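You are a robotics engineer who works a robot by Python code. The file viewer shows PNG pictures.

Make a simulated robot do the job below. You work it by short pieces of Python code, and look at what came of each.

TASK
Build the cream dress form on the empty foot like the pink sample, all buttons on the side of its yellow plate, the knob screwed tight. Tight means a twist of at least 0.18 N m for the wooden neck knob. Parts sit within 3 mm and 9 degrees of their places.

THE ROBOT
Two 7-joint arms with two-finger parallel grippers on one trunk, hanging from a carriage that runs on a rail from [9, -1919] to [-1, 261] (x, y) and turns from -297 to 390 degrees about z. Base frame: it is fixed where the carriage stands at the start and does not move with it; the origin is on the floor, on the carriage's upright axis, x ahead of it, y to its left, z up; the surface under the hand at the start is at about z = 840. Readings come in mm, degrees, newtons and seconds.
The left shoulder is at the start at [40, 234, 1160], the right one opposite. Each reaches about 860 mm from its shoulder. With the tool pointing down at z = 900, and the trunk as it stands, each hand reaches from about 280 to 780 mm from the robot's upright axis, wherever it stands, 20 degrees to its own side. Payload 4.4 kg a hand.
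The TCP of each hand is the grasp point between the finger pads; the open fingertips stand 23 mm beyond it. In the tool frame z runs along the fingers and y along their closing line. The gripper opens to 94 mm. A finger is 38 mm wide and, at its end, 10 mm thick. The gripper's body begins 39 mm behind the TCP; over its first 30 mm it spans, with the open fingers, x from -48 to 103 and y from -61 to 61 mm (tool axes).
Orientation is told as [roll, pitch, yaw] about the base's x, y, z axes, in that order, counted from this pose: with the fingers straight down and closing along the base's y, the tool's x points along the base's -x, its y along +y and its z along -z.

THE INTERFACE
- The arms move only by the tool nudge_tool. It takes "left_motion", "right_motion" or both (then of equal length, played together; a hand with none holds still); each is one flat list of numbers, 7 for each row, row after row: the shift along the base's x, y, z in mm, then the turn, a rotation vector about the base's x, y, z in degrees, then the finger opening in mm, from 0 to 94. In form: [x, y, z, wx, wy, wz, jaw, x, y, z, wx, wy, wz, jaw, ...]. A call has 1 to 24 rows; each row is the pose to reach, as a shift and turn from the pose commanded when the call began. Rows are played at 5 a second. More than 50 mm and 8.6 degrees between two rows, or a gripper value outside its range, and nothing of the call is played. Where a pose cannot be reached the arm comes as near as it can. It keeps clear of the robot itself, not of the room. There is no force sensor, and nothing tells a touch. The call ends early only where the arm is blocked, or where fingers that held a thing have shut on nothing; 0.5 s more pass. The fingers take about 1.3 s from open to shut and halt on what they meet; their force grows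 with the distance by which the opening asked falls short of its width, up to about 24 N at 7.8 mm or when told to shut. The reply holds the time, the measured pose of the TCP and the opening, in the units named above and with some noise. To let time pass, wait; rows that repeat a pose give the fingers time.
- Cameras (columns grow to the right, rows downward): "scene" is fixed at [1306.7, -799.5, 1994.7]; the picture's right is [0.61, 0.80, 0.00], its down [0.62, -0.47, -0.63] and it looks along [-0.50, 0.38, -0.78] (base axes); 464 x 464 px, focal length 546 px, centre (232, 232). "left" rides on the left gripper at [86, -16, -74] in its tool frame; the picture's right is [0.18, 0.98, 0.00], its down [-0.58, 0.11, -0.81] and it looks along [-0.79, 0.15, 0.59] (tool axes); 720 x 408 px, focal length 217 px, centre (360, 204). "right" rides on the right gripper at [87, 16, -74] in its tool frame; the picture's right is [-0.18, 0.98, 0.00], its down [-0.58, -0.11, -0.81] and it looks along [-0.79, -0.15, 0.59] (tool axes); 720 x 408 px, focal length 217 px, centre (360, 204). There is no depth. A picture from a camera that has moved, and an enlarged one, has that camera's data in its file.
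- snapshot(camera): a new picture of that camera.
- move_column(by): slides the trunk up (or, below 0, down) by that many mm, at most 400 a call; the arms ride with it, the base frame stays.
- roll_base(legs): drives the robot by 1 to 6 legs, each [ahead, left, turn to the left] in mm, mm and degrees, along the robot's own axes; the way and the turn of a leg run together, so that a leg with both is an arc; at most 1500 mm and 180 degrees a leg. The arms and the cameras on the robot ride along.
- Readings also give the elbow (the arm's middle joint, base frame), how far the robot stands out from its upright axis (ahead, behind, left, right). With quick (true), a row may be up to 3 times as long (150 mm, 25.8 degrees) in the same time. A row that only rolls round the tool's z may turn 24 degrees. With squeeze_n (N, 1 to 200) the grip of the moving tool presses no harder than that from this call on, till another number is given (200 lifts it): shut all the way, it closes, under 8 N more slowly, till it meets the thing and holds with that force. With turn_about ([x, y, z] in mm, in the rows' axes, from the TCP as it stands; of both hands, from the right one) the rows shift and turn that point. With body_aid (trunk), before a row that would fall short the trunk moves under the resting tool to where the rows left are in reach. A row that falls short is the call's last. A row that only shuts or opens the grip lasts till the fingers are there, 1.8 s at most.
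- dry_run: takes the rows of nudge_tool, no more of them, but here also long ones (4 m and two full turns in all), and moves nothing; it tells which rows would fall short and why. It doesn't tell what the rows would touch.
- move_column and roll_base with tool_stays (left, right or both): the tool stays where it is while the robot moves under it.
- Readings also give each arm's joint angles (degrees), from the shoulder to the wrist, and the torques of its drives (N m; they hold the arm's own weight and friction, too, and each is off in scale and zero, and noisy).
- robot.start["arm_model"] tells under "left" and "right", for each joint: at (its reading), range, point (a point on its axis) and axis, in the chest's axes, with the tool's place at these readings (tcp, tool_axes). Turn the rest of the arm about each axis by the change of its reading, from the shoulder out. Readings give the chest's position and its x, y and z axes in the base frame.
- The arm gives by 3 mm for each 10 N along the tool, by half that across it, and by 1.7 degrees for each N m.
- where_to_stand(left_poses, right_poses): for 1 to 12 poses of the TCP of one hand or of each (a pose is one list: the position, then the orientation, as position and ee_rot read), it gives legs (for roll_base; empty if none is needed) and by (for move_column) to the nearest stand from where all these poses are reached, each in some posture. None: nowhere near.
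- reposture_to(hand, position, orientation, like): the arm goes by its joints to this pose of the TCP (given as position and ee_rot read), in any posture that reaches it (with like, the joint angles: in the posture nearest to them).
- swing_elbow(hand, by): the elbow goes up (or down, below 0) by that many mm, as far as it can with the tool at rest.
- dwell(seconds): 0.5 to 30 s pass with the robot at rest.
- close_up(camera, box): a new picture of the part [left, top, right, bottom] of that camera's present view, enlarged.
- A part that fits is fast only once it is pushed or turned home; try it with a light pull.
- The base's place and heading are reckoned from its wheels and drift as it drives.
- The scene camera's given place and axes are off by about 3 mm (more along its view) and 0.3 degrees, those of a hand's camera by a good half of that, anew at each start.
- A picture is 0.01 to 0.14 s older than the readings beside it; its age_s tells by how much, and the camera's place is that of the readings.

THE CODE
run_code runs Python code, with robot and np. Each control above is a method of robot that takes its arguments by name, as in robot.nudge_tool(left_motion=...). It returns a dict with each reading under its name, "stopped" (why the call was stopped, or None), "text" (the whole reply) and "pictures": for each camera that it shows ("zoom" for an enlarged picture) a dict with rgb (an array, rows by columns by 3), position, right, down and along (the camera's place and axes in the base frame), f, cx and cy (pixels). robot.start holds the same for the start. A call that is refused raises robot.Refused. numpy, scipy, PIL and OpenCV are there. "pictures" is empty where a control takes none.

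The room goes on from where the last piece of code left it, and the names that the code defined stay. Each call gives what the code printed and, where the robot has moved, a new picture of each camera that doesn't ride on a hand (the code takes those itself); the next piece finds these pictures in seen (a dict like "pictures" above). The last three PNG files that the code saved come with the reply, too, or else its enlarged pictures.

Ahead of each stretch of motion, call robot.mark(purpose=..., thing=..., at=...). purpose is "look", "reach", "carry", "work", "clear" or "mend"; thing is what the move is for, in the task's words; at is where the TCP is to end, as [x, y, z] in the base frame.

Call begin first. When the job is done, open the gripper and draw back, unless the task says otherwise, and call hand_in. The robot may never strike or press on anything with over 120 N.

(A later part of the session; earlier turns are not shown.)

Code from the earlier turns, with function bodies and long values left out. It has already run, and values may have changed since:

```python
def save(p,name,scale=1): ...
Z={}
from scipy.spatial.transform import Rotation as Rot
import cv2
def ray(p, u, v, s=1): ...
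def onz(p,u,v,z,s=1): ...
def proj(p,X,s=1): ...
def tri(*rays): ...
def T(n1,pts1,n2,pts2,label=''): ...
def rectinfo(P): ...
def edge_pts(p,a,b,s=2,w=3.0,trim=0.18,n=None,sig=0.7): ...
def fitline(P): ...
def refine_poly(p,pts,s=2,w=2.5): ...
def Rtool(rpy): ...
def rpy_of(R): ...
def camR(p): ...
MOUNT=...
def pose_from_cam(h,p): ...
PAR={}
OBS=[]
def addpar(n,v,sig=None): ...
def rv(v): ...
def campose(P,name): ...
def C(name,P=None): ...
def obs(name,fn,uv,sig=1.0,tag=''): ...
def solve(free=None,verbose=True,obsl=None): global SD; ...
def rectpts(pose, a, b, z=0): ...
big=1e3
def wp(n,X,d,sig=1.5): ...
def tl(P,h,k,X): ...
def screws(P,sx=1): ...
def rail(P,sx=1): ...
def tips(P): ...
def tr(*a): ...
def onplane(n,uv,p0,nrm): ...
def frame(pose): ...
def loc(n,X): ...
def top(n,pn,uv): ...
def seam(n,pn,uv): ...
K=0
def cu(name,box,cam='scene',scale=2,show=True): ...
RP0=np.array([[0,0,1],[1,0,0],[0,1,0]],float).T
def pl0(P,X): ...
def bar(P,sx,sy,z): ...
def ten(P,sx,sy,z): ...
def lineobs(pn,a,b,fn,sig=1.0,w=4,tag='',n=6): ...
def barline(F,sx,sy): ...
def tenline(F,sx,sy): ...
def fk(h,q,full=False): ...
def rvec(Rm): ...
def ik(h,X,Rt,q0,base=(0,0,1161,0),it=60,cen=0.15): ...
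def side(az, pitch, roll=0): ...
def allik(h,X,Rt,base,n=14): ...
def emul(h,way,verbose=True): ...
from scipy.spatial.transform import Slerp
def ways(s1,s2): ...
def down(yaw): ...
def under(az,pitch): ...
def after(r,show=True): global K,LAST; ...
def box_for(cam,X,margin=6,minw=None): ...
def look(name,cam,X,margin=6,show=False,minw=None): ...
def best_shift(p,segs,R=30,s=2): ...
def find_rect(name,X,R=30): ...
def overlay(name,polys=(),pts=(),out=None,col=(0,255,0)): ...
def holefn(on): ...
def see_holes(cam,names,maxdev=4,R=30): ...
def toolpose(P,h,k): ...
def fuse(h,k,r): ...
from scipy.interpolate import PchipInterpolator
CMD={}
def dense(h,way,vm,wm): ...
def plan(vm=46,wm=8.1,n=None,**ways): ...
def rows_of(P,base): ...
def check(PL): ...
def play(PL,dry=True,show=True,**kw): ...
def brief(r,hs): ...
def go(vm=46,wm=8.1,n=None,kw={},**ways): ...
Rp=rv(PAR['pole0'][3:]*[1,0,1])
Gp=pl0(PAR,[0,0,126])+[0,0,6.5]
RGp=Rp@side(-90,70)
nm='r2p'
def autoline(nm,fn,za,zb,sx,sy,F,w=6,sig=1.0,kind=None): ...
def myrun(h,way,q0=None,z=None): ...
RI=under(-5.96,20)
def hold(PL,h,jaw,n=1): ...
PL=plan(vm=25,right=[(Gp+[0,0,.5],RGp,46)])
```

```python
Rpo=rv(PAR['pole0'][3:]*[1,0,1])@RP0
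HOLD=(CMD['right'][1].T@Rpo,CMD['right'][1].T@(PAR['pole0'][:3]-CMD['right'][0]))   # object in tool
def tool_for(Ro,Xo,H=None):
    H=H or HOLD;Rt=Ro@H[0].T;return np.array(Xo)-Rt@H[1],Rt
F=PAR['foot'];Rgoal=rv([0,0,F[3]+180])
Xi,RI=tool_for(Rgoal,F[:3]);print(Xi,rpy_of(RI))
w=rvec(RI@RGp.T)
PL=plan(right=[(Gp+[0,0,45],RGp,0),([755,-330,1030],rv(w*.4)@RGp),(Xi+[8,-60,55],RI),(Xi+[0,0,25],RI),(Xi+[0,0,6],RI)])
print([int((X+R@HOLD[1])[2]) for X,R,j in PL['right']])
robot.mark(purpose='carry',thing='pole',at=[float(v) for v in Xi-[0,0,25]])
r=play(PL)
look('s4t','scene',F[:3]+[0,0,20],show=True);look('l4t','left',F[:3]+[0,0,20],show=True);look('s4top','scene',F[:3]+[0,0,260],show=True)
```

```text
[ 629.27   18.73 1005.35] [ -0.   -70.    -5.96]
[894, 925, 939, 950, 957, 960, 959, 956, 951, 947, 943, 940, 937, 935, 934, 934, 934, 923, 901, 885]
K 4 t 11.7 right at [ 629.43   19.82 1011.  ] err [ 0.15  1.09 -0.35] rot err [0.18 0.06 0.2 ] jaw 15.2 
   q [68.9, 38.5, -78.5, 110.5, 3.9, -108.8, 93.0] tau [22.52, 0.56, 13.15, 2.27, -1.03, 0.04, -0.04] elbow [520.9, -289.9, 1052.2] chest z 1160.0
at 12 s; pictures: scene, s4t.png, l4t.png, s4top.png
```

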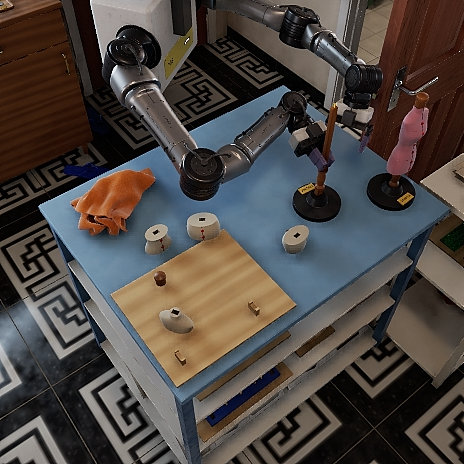

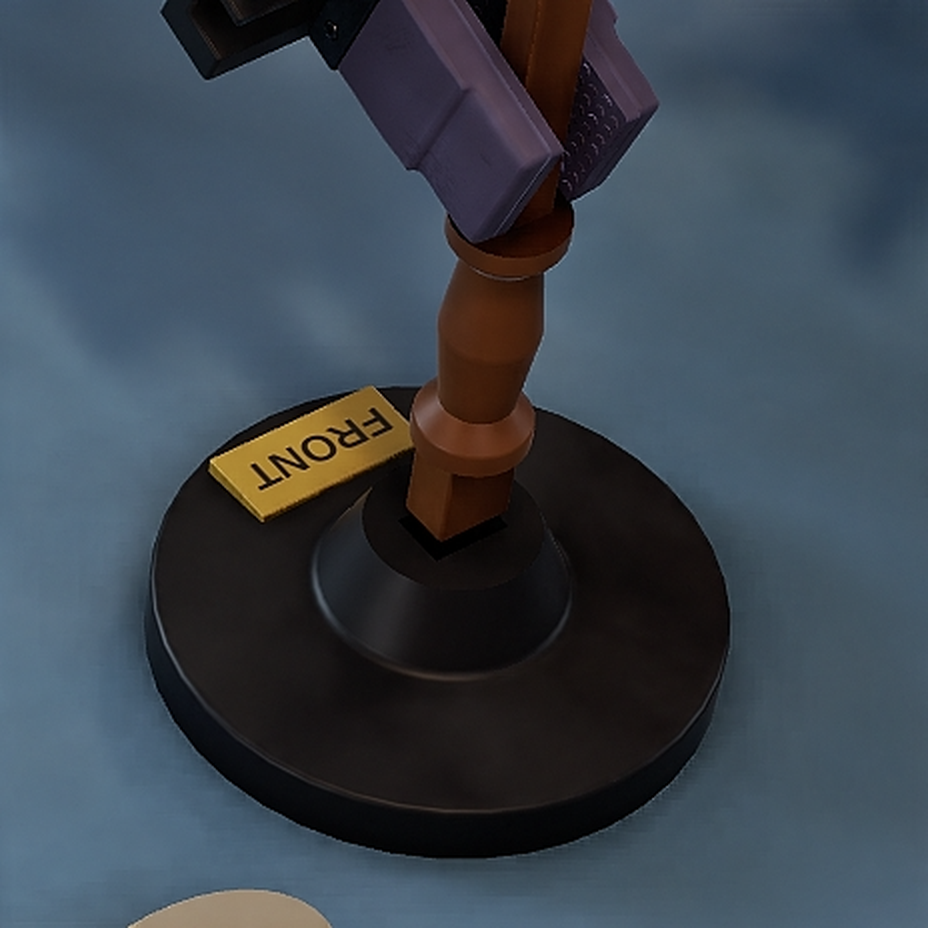

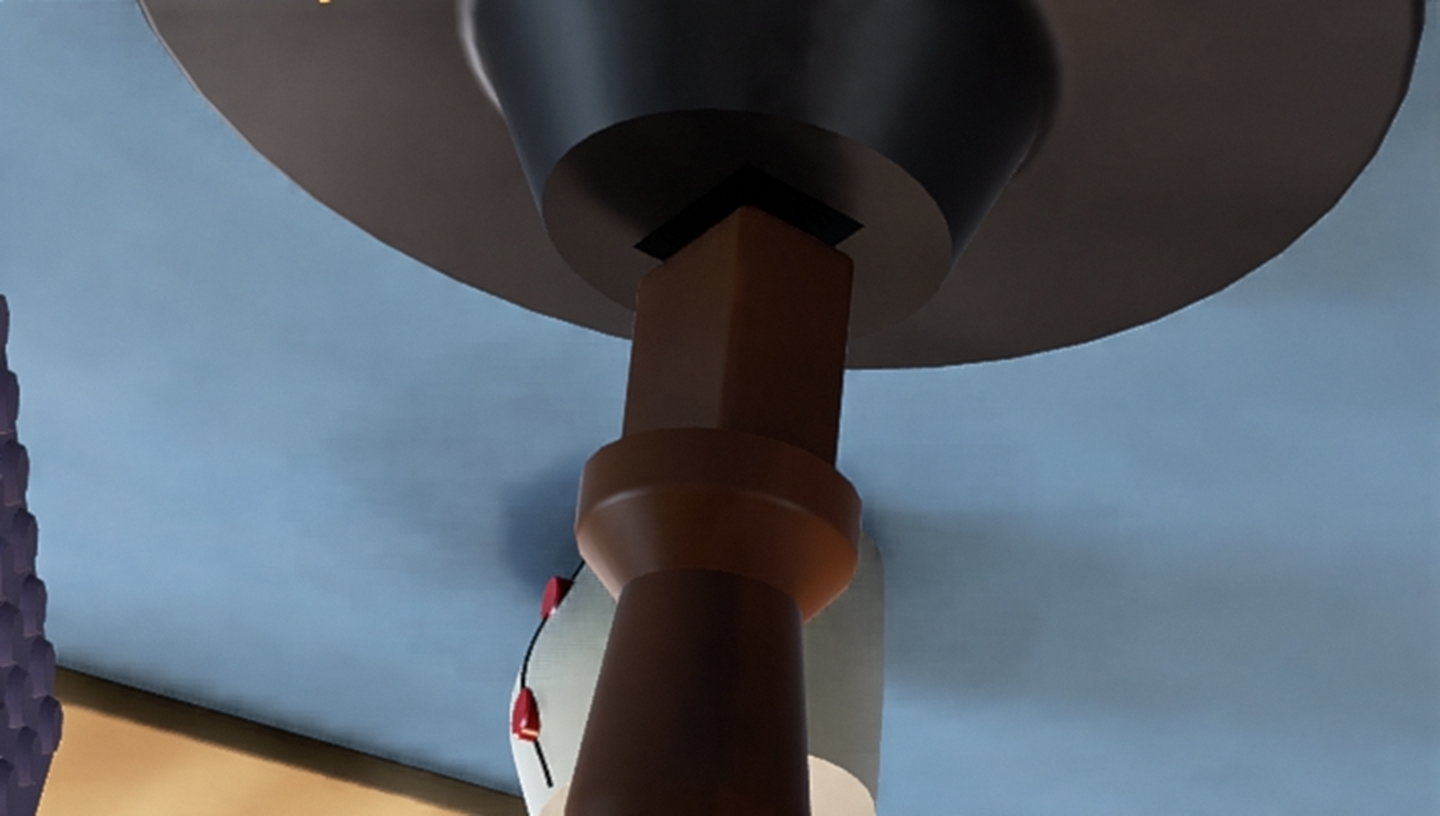

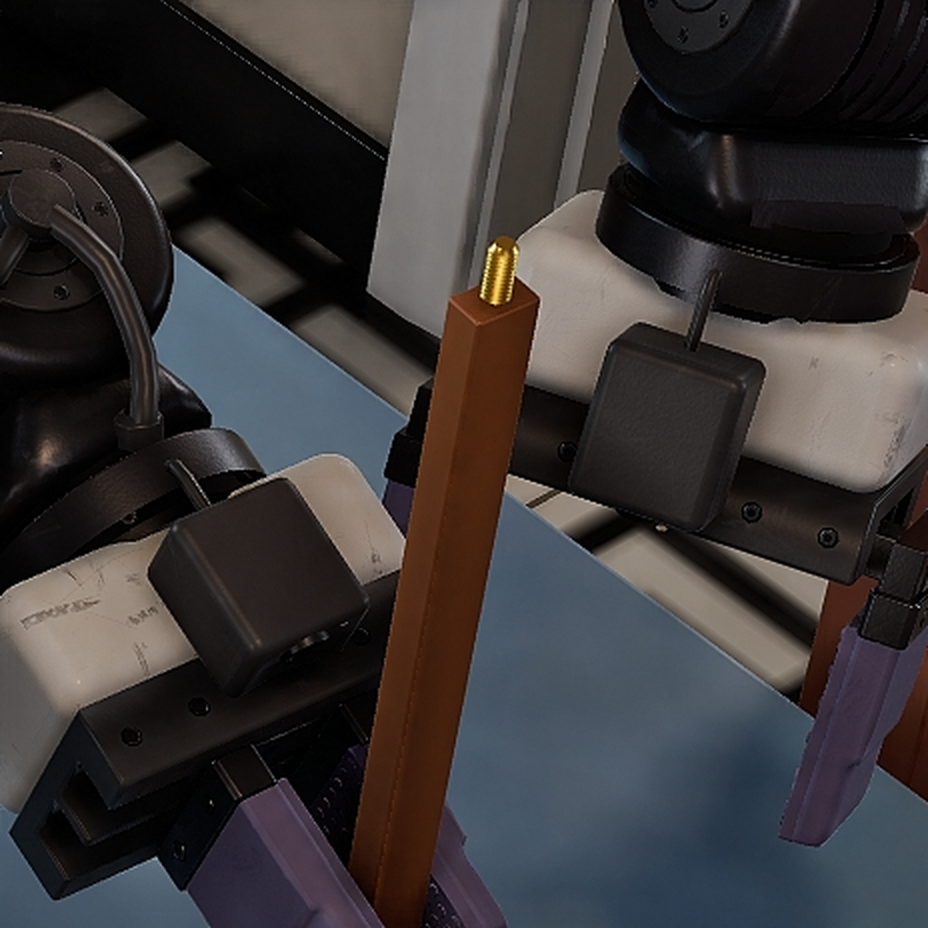

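```python
def mkF(n):
    def f(P,X):
        Rr,c=frame(P[n]);return c+np.array(X,float)@Rr.T
    return f
addpar('pole4',list(F[:3]+[0,0,6])+[F[3],0,0],[big,big,big,1,.5,1]);F4=mkF('pole4')
n0=len(OBS)
def tb(Fn,a,b): return lambda P:Fn(P,[ten(P,*a,0),ten(P,*b,0)])
def hl(on,i,j): return lambda P:holefn(on)(P)[[i,j]]
lineobs('s4t',(408,513),(438,541),tb(F4,(-1,-1),(1,-1)),w=2.5);lineobs('s4t',(444,541),(508,509),tb(F4,(1,-1),(1,1)),w=2.5)
lineobs('s4t',(406,509),(413,458),tenline(F4,-1,-1));lineobs('s4t',(510,505),(514,474),tenline(F4,1,1))
lineobs('s4t',(399,523),(435,560),hl('foot',0,3),w=2);lineobs('s4t',(438,560),(507,527),hl('foot',3,2),w=2)
lineobs('l4t',(645,272),(736,209),tb(F4,(-1,-1),(-1,1)));lineobs('l4t',(752,207),(850,257),tb(F4,(-1,1),(1,1)))
lineobs('l4t',(638,285),(623,432),tenline(F4,-1,-1));lineobs('l4t',(853,268),(836,458),tenline(F4,1,1))
lineobs('l4t',(636,244),(700,198),hl('foot',0,1));lineobs('l4t',(805,194),(862,224),hl('foot',1,2))
obs('l4t',lambda P:holefn('foot')(P)[[0,2]],[(633,246.5),(866,226)],1.5,'fc')
lineobs('s4top',(446,305),(351,865),barline(F4,-1,-1));lineobs('s4top',(538,305),(435,880),barline(F4,1,1))
obs('s4top',lambda P:F4(P,[bar(P,-1,-1,P['psz'][4]),bar(P,1,-1,P['psz'][4]),bar(P,1,1,P['psz'][4]),[0,0,P['psz'][7]]]),[(448,298),(478,326),(540,297),(505,241)],2,'top')
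solve(verbose=False)
solve(['pole4'],obsl=OBS[n0:])
for k in ['scene','drift','psz','fhole','foot','pole4',('n','left',2),('n','left',4)]: print(k,PAR[k])
print(SD);print(PAR['pole4']-PAR['foot']);print(toolpose(PAR,'left',2)[1],toolpose(PAR,'left',4)[1])
```

```text
s4t line rms px 0.23 | s4t line rms px 0.18 | s4t line rms px 0.67 | s4t line rms px 0.4 | s4t line rms px 0.47 | s4t line rms px 0.59 | l4t line rms px 0.25 | l4t line rms px 0.27 | l4t line rms px 0.46 | l4t line rms px 0.55 | l4t line rms px 0.39 | l4t line rms px 0.36 | l4t fc rms px 0.48 | s4top line rms px 0.13 | s4top line rms px 0.39 | s4top top rms px 0.78 | 
scene [-0.21  0.18 -0.03  0.66 -0.49 -2.23]
drift [-0.04  0.06  0.22]
psz [  9.29  15.45  13.12  19.29 297.04  25.34  96.31 311.  ]
fhole [14.63 20.59]
foot [636.35  17.84 879.68  -5.99   0.     0.  ]
pole4 [636.11  18.54 883.89  -6.13   0.16   0.06]
('n', 'left', 2) [-0.03 -0.02  0.01  0.09  0.81 -0.14]
('n', 'left', 4) [-0.01  0.   -0.   -0.38 -0.4  -0.02]
{'pole4': array([0.07, 0.11, 0.09, 0.37, 0.06, 0.05])}
[-0.24  0.7   4.21 -0.14  0.16  0.06]
[593.76 139.82 995.37] [594.07 140.45 995.23]
at 12 s; pictures: none, as the robot has not moved
```

```python
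def corr(h,objpose,goalpose):
    # tool command that takes the measured object pose to the goal pose
    Ro,Xo=frame(np.array(objpose,float));Rg,Xg=frame(np.array(goalpose,float));dR=Rg@Ro.T
    return Xg+dR@(CMD[h][0]-Xo),dR@CMD[h][1]
F=PAR['foot'].copy()
Xi,RI=corr('right',PAR['pole4'],F)
r=go(n=2,right=[(Xi+[0,0,1.2],RI,0)])
def aline(nm,fn,f0=0,f1=1,w=3,sig=1,d=(0,0),tag=''):
    q=proj(C(nm),fn(PAR),2)+d;a=q[0]+(q[1]-q[0])*f0;b=q[0]+(q[1]-q[0])*f1;lineobs(nm,a,b,fn,sig,w,tag)
def aline_rect(nm,fn,sig=1,tag=''):
    q,d,dev=find_rect(nm,fn(PAR),12);print(nm,tag,d,round(dev,1));obs(nm,fn,q,sig,tag);return d
look('s5t','scene',F[:3]+[0,0,20],show=True);look('l5t','left',F[:3]+[0,0,20],show=True);look('s5top','scene',F[:3]+[0,0,260])
```

```text
K 5 t 12.6 right at [ 628.62   17.83 1008.48] err [-0.76 -0.54  0.15] rot err [ 0.01 -0.21  0.14] jaw 15.2 
   q [68.7, 38.5, -78.8, 110.4, 3.3, -108.7, 93.0] tau [23.22, -0.26, 12.55, 2.18, -1.11, -0.19, 0.06] elbow [520.4, -289.2, 1050.5] chest z 1160.0
at 13 s; pictures: scene, s5t.png, l5t.png
```

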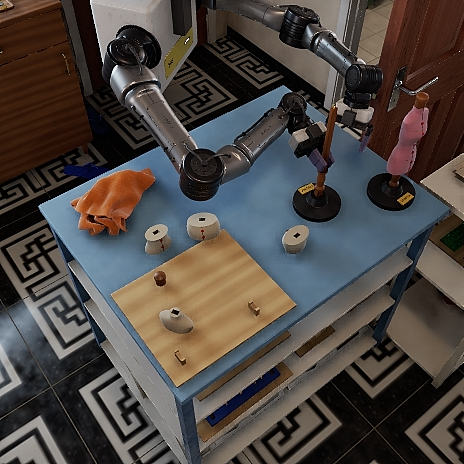

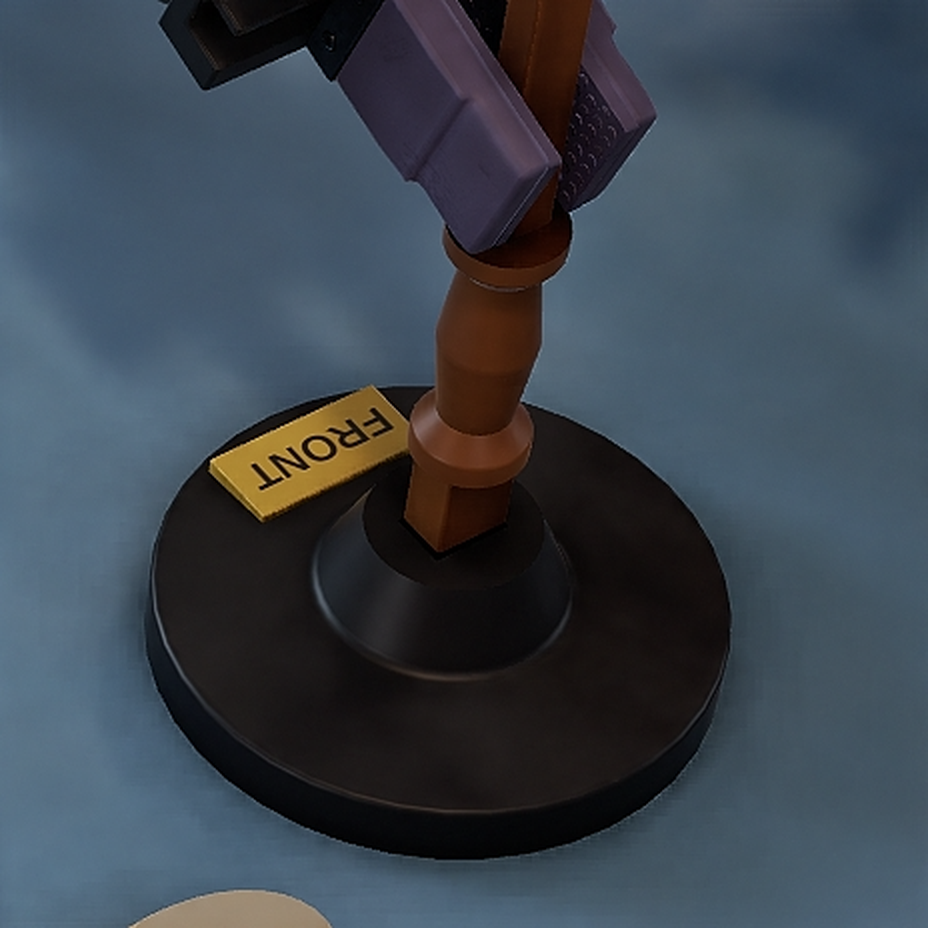

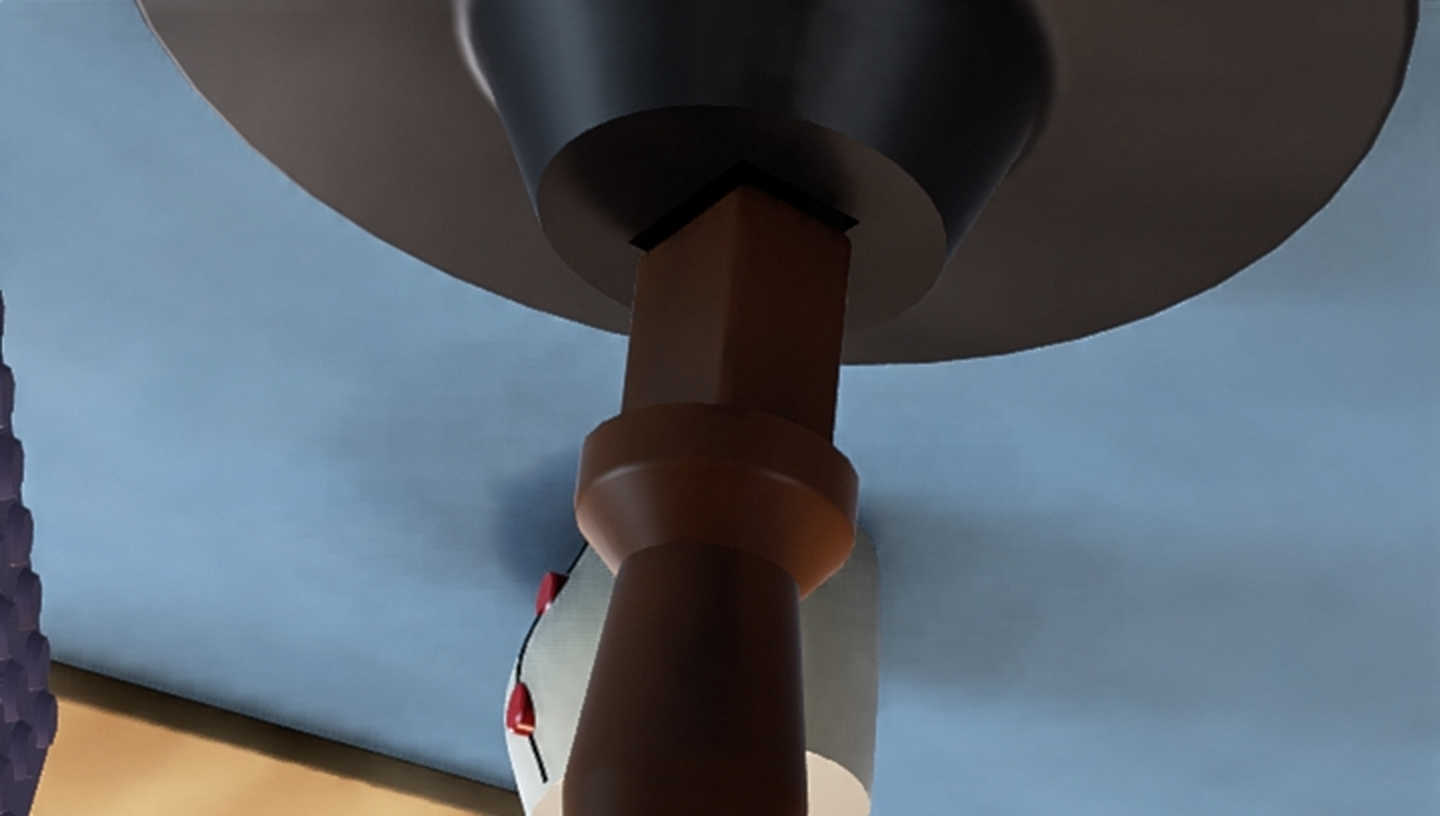

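```python
r=go(n=3,right=[(Xi+[0,0,-8],RI,0)])
def pole_top(show=False):
    Ro=CMD['right'][1];nm=f's{K}top';look(nm,'scene',F[:3]+[0,0,260],show=show);return nm
look('s6t','scene',F[:3]+[0,0,20],show=True);look('l6t','left',F[:3]+[0,0,20],show=True)
```

```text
K 6 t 13.5 right at [628.24  18.84 998.56] err [-1.14  0.47 -0.57] rot err [-0.01 -0.22  0.09] jaw 15.2 
   q [67.7, 38.4, -79.2, 110.0, 2.5, -108.4, 93.6] tau [23.19, 1.0, 13.47, 2.81, -1.02, 0.03, 0.06] elbow [519.8, -287.6, 1048.7] chest z 1160.0
at 14 s; pictures: scene, s6t.png, l6t.png
```

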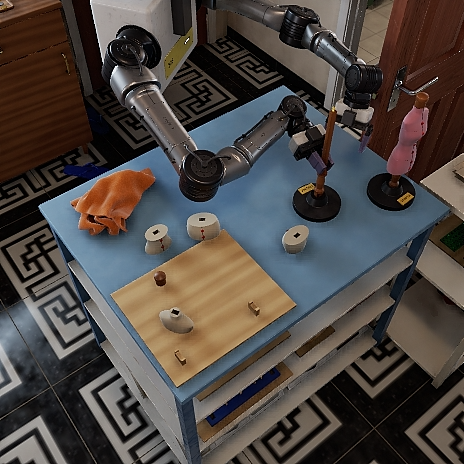

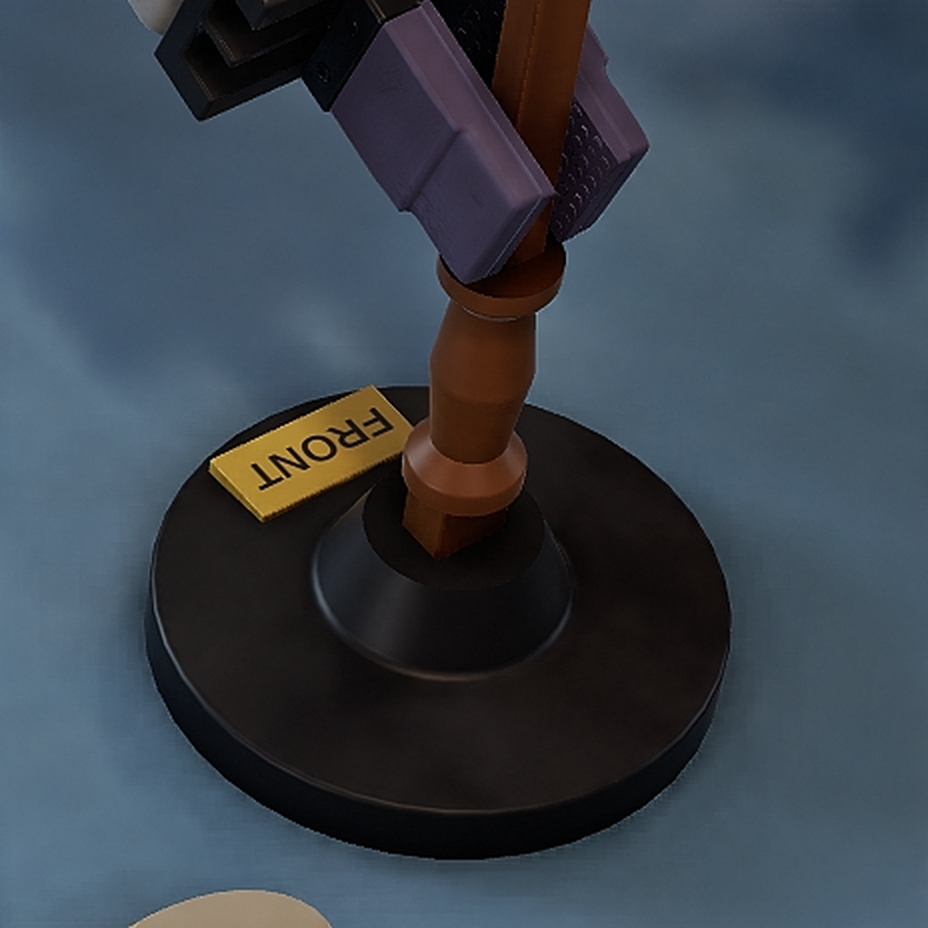

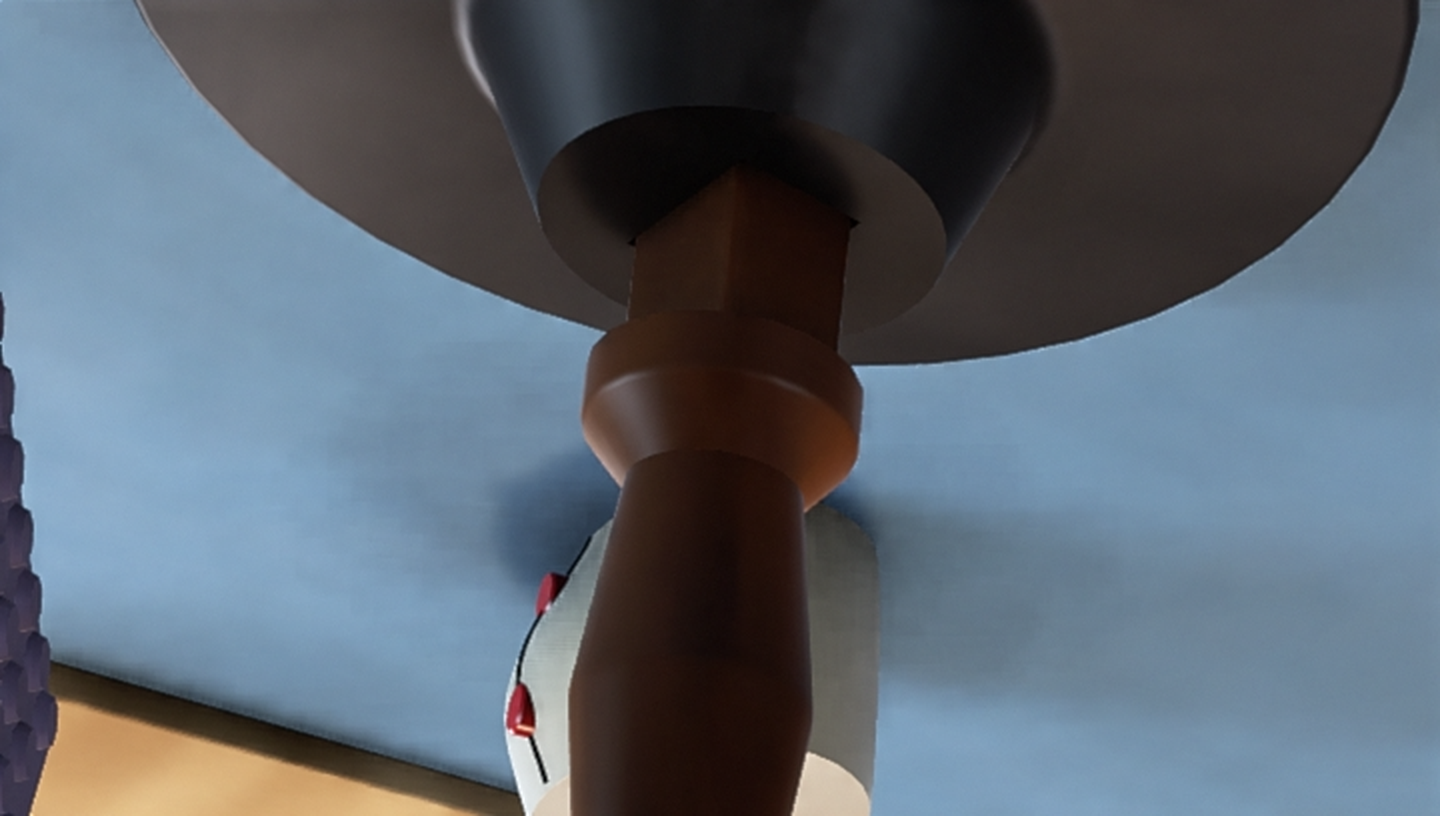

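```python
robot.mark(purpose='work',thing='pole',at=[float(v) for v in Xi-[0,0,25.3]])
PL={'right':[(Xi+[0,0,-d],RI,0) for d in [14,20,24,26.5,28.3]]}
r=play(PL)
look('s7t','scene',F[:3]+[0,0,20],show=True);look('l7t','left',F[:3]+[0,0,20],show=True)
look('s7top','scene',F[:3]+[0,0,230]);addpar('pole',list(F[:3]-[0,0,25.3])+[F[3],0,0],[big,big,big,1,1,1]);FP=mkF('pole')
def barbox(Fn,z): return Fn(PAR,[bar(PAR,sx,sy,z) for sx,sy in [(-1,-1),(-1,1),(1,1),(1,-1)]])
overlay('s7top',[barbox(FP,PAR['psz'][4])])
```

```text
K 7 t 14.7 right at [628.67  19.52 981.43] err [-0.71  1.15  2.6 ] rot err [ 0.07 -0.19  0.01] jaw 15.2 
   q [66.6, 38.2, -80.6, 109.0, 1.5, -107.2, 95.4] tau [18.3, 0.51, 10.31, 2.21, -0.37, 0.22, 0.04] elbow [517.4, -287.2, 1042.5] chest z 1161.4
at 15 s; pictures: scene, s7t.png, l7t.png, s7top.png
```

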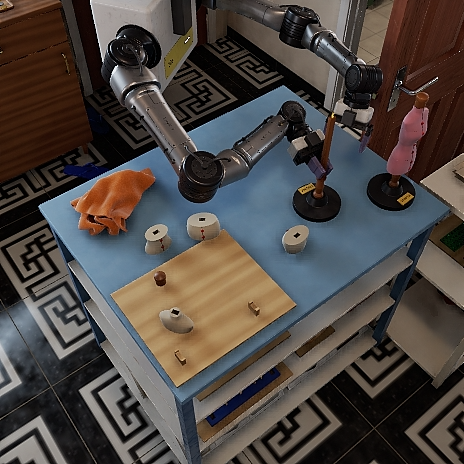

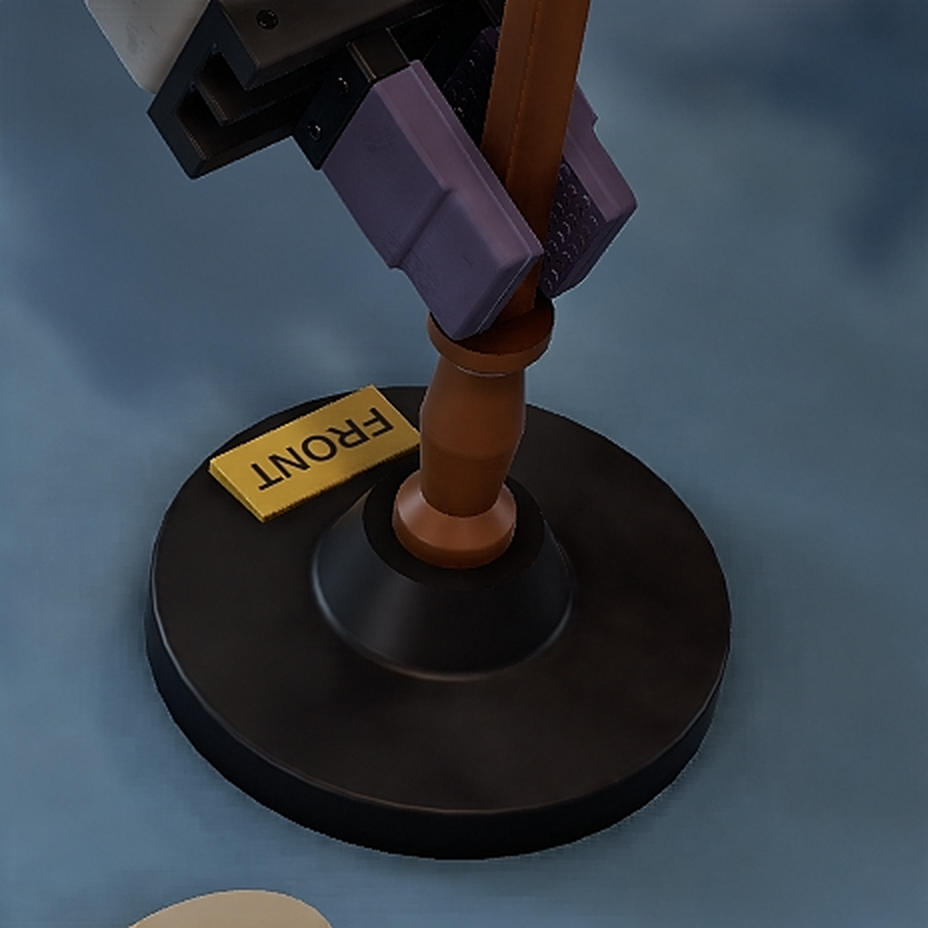

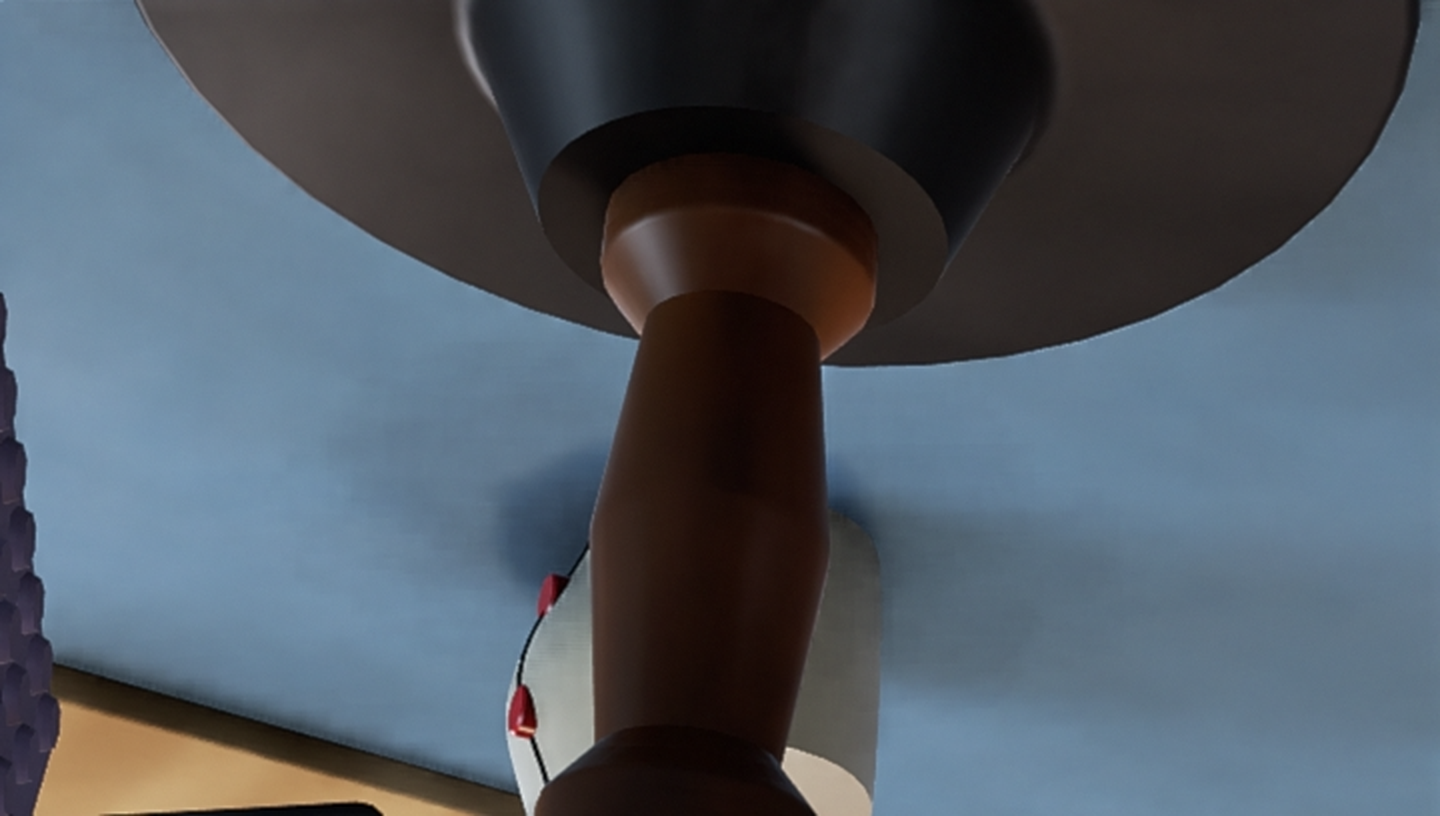

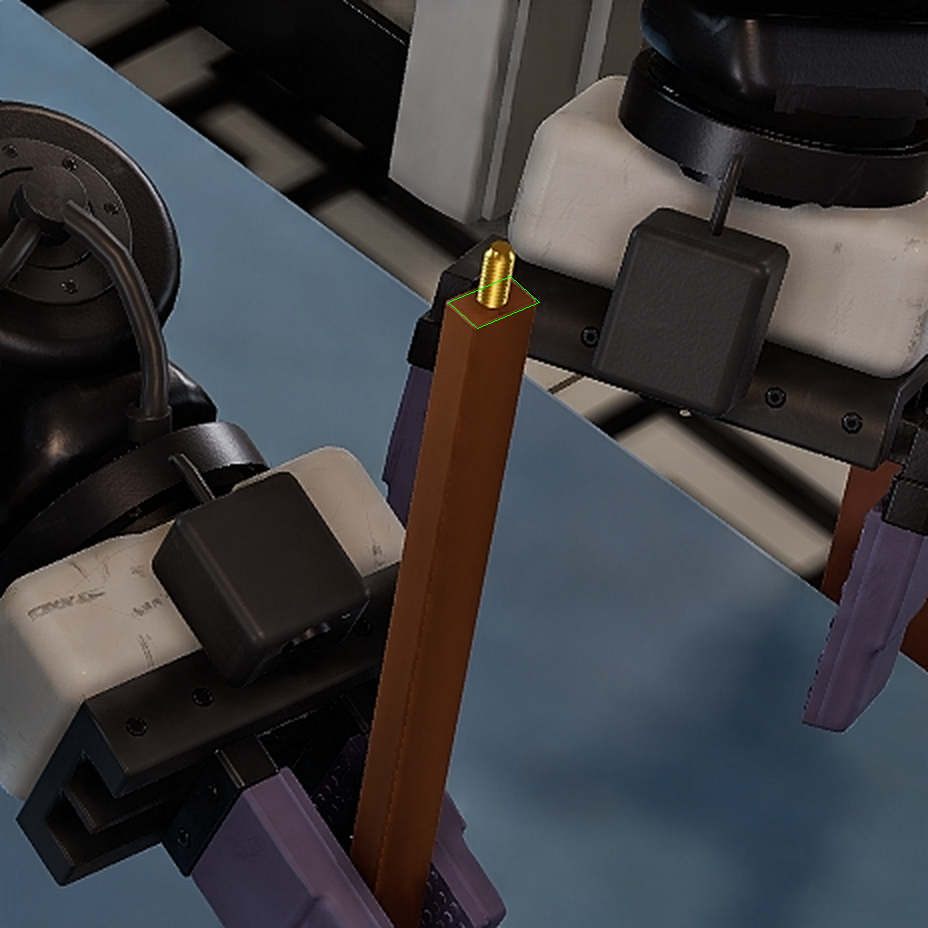

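```python
BL=box_for('left',np.atleast_2d(F[:3]+[0,0,20]));cu('l7b',BL,'left',show=False)
def shift(n1,n2,box,R=12):
    a=cv2.cvtColor(np.asarray(Z[n1]['rgb']).astype(np.uint8),cv2.COLOR_RGB2GRAY).astype(np.float32);b=cv2.cvtColor(np.asarray(Z[n2]['rgb']).astype(np.uint8),cv2.COLOR_RGB2GRAY).astype(np.float32)
    x0,y0,x1,y1=[int(v/2) for v in box];m=cv2.matchTemplate(b[y0-R:y1+R,x0-R:x1+R],a[y0:y1,x0:x1],cv2.TM_CCOEFF_NORMED)
    i,j=np.unravel_index(m.argmax(),m.shape);i=np.clip(i,1,2*R-1);j=np.clip(j,1,2*R-1);f=lambda l,c,r:(l-r)/(2*(l-2*c+r))
    return 2*np.array([j-R+f(*m[i,j-1:j+2]),i-R+f(*m[i-1:i+2,j])]),round(float(m.max()),2)
r=play({'right':[(Xi+[0,0,-d],RI,0) for d in [26,24.0]]})
cu('l8b',BL,'left');look('s8t','scene',F[:3]+[0,0,20]);look('s8top','scene',F[:3]+[0,0,230])
print('pole',shift('l7b','l8b',[620,190,860,320]),'foot',shift('l7b','l8b',[900,250,1300,400]),'chest',shift('l7b','l8b',[490,560,580,760]))
print('stud',shift('s7top','s8top',[475,245,520,315]),'plate',shift('s7t','s8t',[200,400,400,520]))
```

```text
K 8 t 15.4 right at [629.14  18.47 982.79] err [-0.24  0.1  -0.34] rot err [-0.02 -0.19  0.18] jaw 15.2 
   q [66.7, 38.3, -80.4, 109.1, 1.5, -107.3, 95.1] tau [23.22, 1.17, 12.84, 2.6, -1.03, -0.21, -0.02] elbow [519.7, -291.1, 1041.7] chest z 1161.1
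pole (array([ 0.43, 17.38]), 0.99) foot (array([4.1 , 2.15]), 1.0) chest (array([1.65, 1.92]), 0.99)
stud (array([ 2.09, -7.2 ]), 0.9) plate (array([-0.01,  0.  ]), 1.0)
at 15 s; pictures: scene, l8b.png
```

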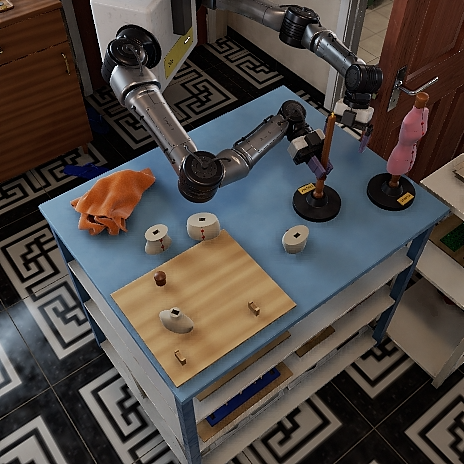

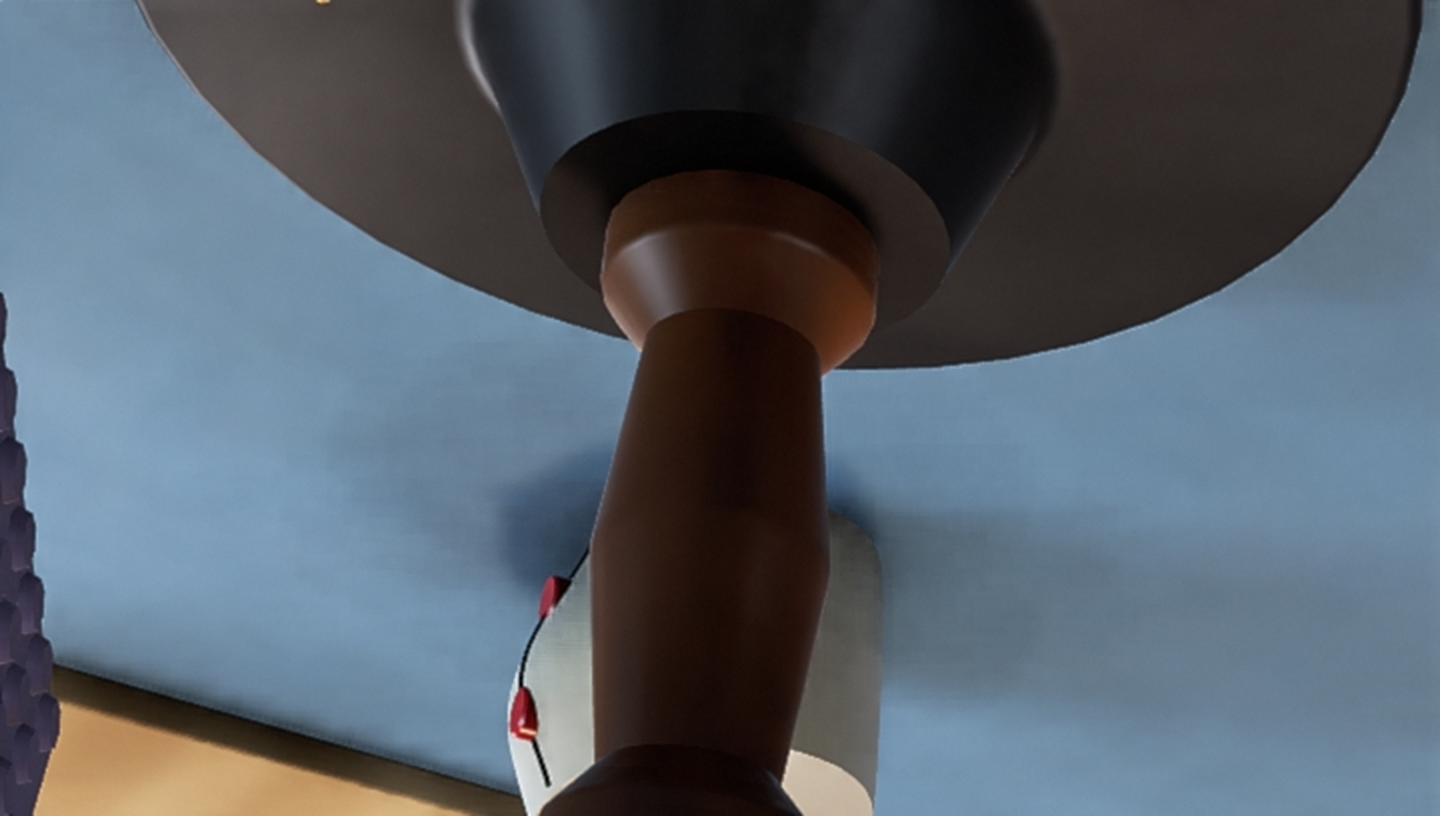

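```python
r=play({'right':[(Xi+[0,0,-d],RI,0) for d in [27,30,33]]})
cu('l9b',BL,'left',show=False);look('s9top','scene',F[:3]+[0,0,230])
print('pole',shift('l7b','l9b',[620,190,860,320]),'foot',shift('l7b','l9b',[900,250,1300,400]),'stud',shift('s7top','s9top',[475,245,520,315]),'hand',shift('s7top','s9top',[100,500,350,750]))
r=play({'right':[(Xi+[0,0,-d],RI,0) for d in [28,24.7]]})
cu('l10b',BL,'left');look('s10top','scene',F[:3]+[0,0,230])
print('pole',shift('l7b','l10b',[620,190,860,320]),'foot',shift('l7b','l10b',[900,250,1300,400]),'stud',shift('s7top','s10top',[475,245,520,315]),'hand',shift('s7top','s10top',[100,500,350,750]))
```

```text
K 9 t 16.2 right at [629.38  19.04 980.58] err [0.   0.67 6.45] rot err [ 0.13 -0.3   0.02] jaw 15.3 
   q [66.2, 38.2, -80.3, 109.0, 1.2, -107.3, 95.3] tau [12.62, 0.26, 5.5, 0.51, 1.0, 0.68, 0.18] elbow [517.7, -290.9, 1040.2] chest z 1162.2
pole (array([-4.41, -3.05]), 0.99) foot (array([-7.13, -1.94]), 1.0) stud (array([2.3 , 4.13]), 0.94) hand (array([0.77, 1.91]), 0.99)
K 10 t 17.0 right at [628.9   19.89 982.39] err [-0.49  1.52 -0.04] rot err [-0.02 -0.37  0.08] jaw 15.2 
   q [66.4, 38.2, -80.1, 109.0, 1.2, -107.4, 94.9] tau [21.98, 0.3, 12.83, 2.82, -0.97, -0.1, 0.05] elbow [517.7, -290.0, 1038.5] chest z 1161.6
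pole (array([-1.98, 15.65]), 0.99) foot (array([-0.44,  3.75]), 1.0) stud (array([ 7.12, -6.34]), 0.83) hand (array([ 2.46, -6.11]), 0.99)
at 17 s; pictures: scene, l10b.png
```

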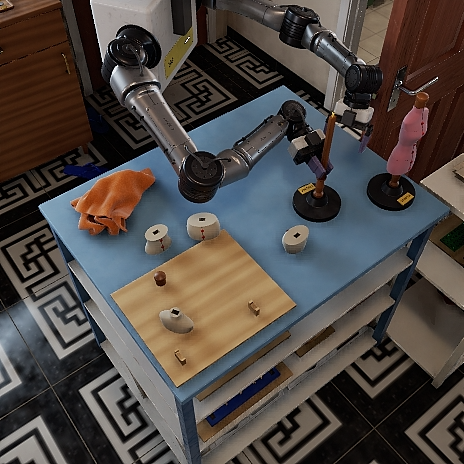

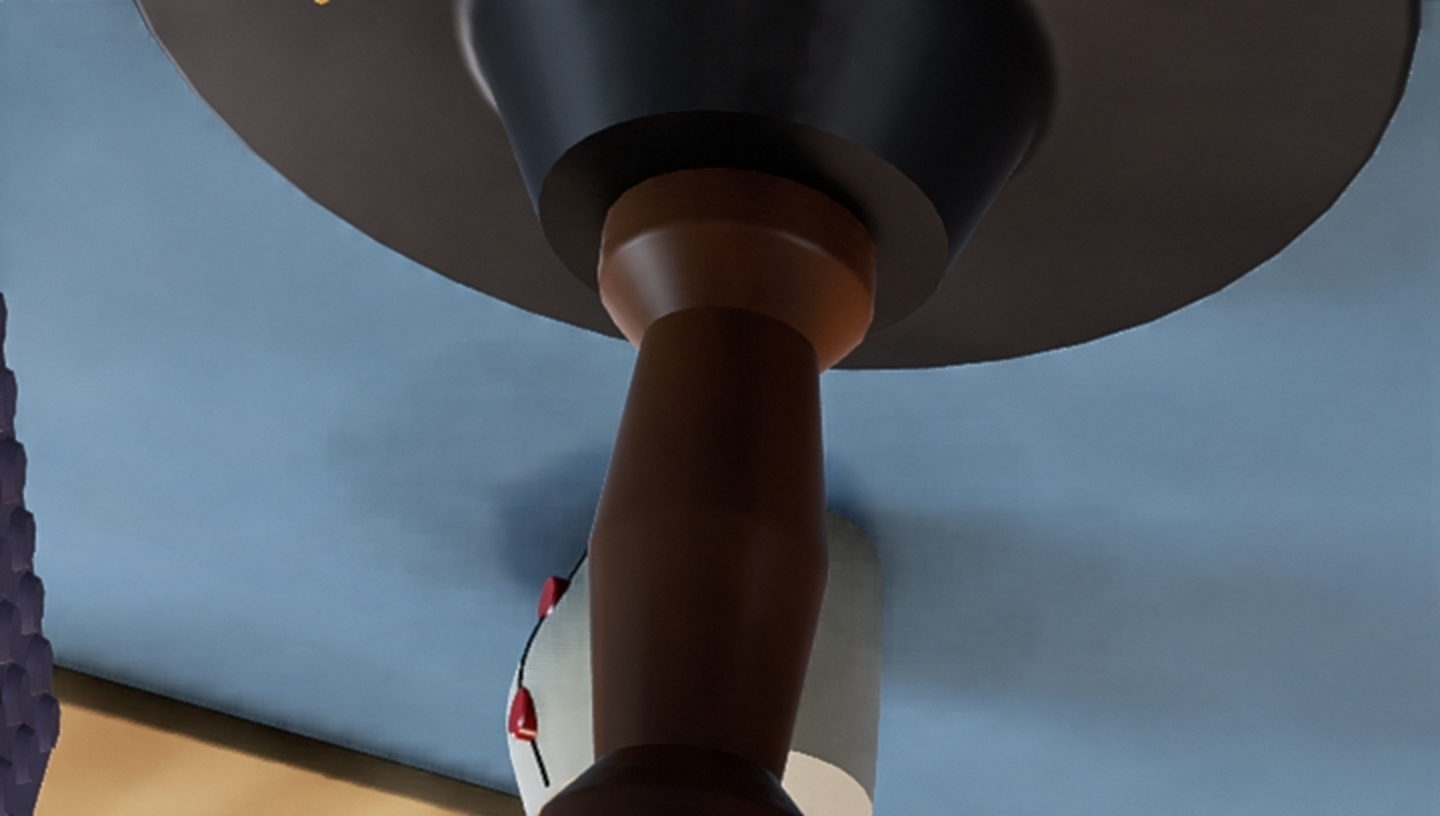

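```python
r=play({'right':[(Xi+[0,0,-d],RI,0) for d in [16,3,-4]]})
def measure_pole(z):
    n=f'pole{K}';addpar(n,list(F[:3]+[0,0,z])+[F[3],0,0],[big,big,big,1,.5,1]);Fn=mkF(n)
    s,l,t=f's{K}t',f'l{K}t',f's{K}top'
    look(s,'scene',F[:3]+[0,0,20]);look(l,'left',F[:3]+[0,0,20]);look(t,'scene',F[:3]+[0,0,260])
    n0=len(OBS)
    groups=[(s,[(tb(Fn,(-1,-1),(1,-1)),.05,.95),(tb(Fn,(1,-1),(1,1)),.05,.95),(tenline(Fn,-1,-1),.05,.7),(tenline(Fn,1,1),.05,.45)],2.5,4),
     (l,[(tb(Fn,(-1,-1),(-1,1)),.05,.95),(tb(Fn,(-1,1),(1,1)),.05,.95),(tenline(Fn,-1,-1),.05,.8),(tenline(Fn,1,1),.05,.95)],4,9),
     (l,[(hl('foot',0,1),.02,.55),(hl('foot',1,2),.5,.98)],3,5),
     (t,[(barline(Fn,-1,-1),.4,1),(barline(Fn,1,1),.4,1),(lambda P:Fn(P,[bar(P,-1,-1,P['psz'][4]),bar(P,-1,1,P['psz'][4])]),.05,.5),(lambda P:Fn(P,[bar(P,-1,1,P['psz'][4]),bar(P,1,1,P['psz'][4])]),.3,.95)],3,8)]
    for nm,ls,w,R in groups:
        segs=[]
        for fn,a,b in ls:
            q=proj(C(nm),fn(PAR),2);segs.append((q[0]+(q[1]-q[0])*a,q[0]+(q[1]-q[0])*b))
        d=best_shift(Z[nm],segs,R);print(nm,d)
        for fn,a,b in ls: aline(nm,fn,a,b,w,1,d)
    solve([n,('n','left',K)],obsl=OBS[n0:]);print(PAR[n]-F,SD[n]);del OBS[n0:]
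    overlay(l,[holefn('foot')(PAR),Fn(PAR,[ten(PAR,sx,sy,0) for sx,sy in [(1,1),(1,-1),(-1,-1),(-1,1)]])])
    return PAR.pop(n)
pp=measure_pole(4.5)
```

```text
K 11 t 17.9 right at [ 628.33   18.86 1012.02] err [-1.06  0.49  0.89] rot err [ 0.03 -0.2   0.08] jaw 15.2 
   q [69.5, 38.6, -79.4, 110.7, 4.0, -109.0, 93.3] tau [22.68, 0.42, 12.84, 2.34, -1.07, -0.03, 0.03] elbow [521.3, -287.7, 1054.5] chest z 1160.1
s11t [-2  0]
l11t [-18   4]
l11t [-10   2]
s11top [0 0]
s11t line rms px 0.33 | s11t line rms px 0.34 | s11t line rms px 0.09 | s11t line rms px 0.77 | l11t line rms px 0.38 | l11t line rms px 0.58 | l11t line rms px 0.23 | l11t line rms px 0.15 | l11t line rms px 0.2 | l11t line rms px 0.33 | s11top line rms px 0.1 | s11top line rms px 0.23 | s11top line rms px 0.18 | s11top line rms px 0.05 | 
[-0.49 -0.51  4.74 -0.05 -0.09  0.14] [0.09 0.12 0.1  0.38 0.05 0.04]
at 18 s; pictures: scene, l11t.png
```

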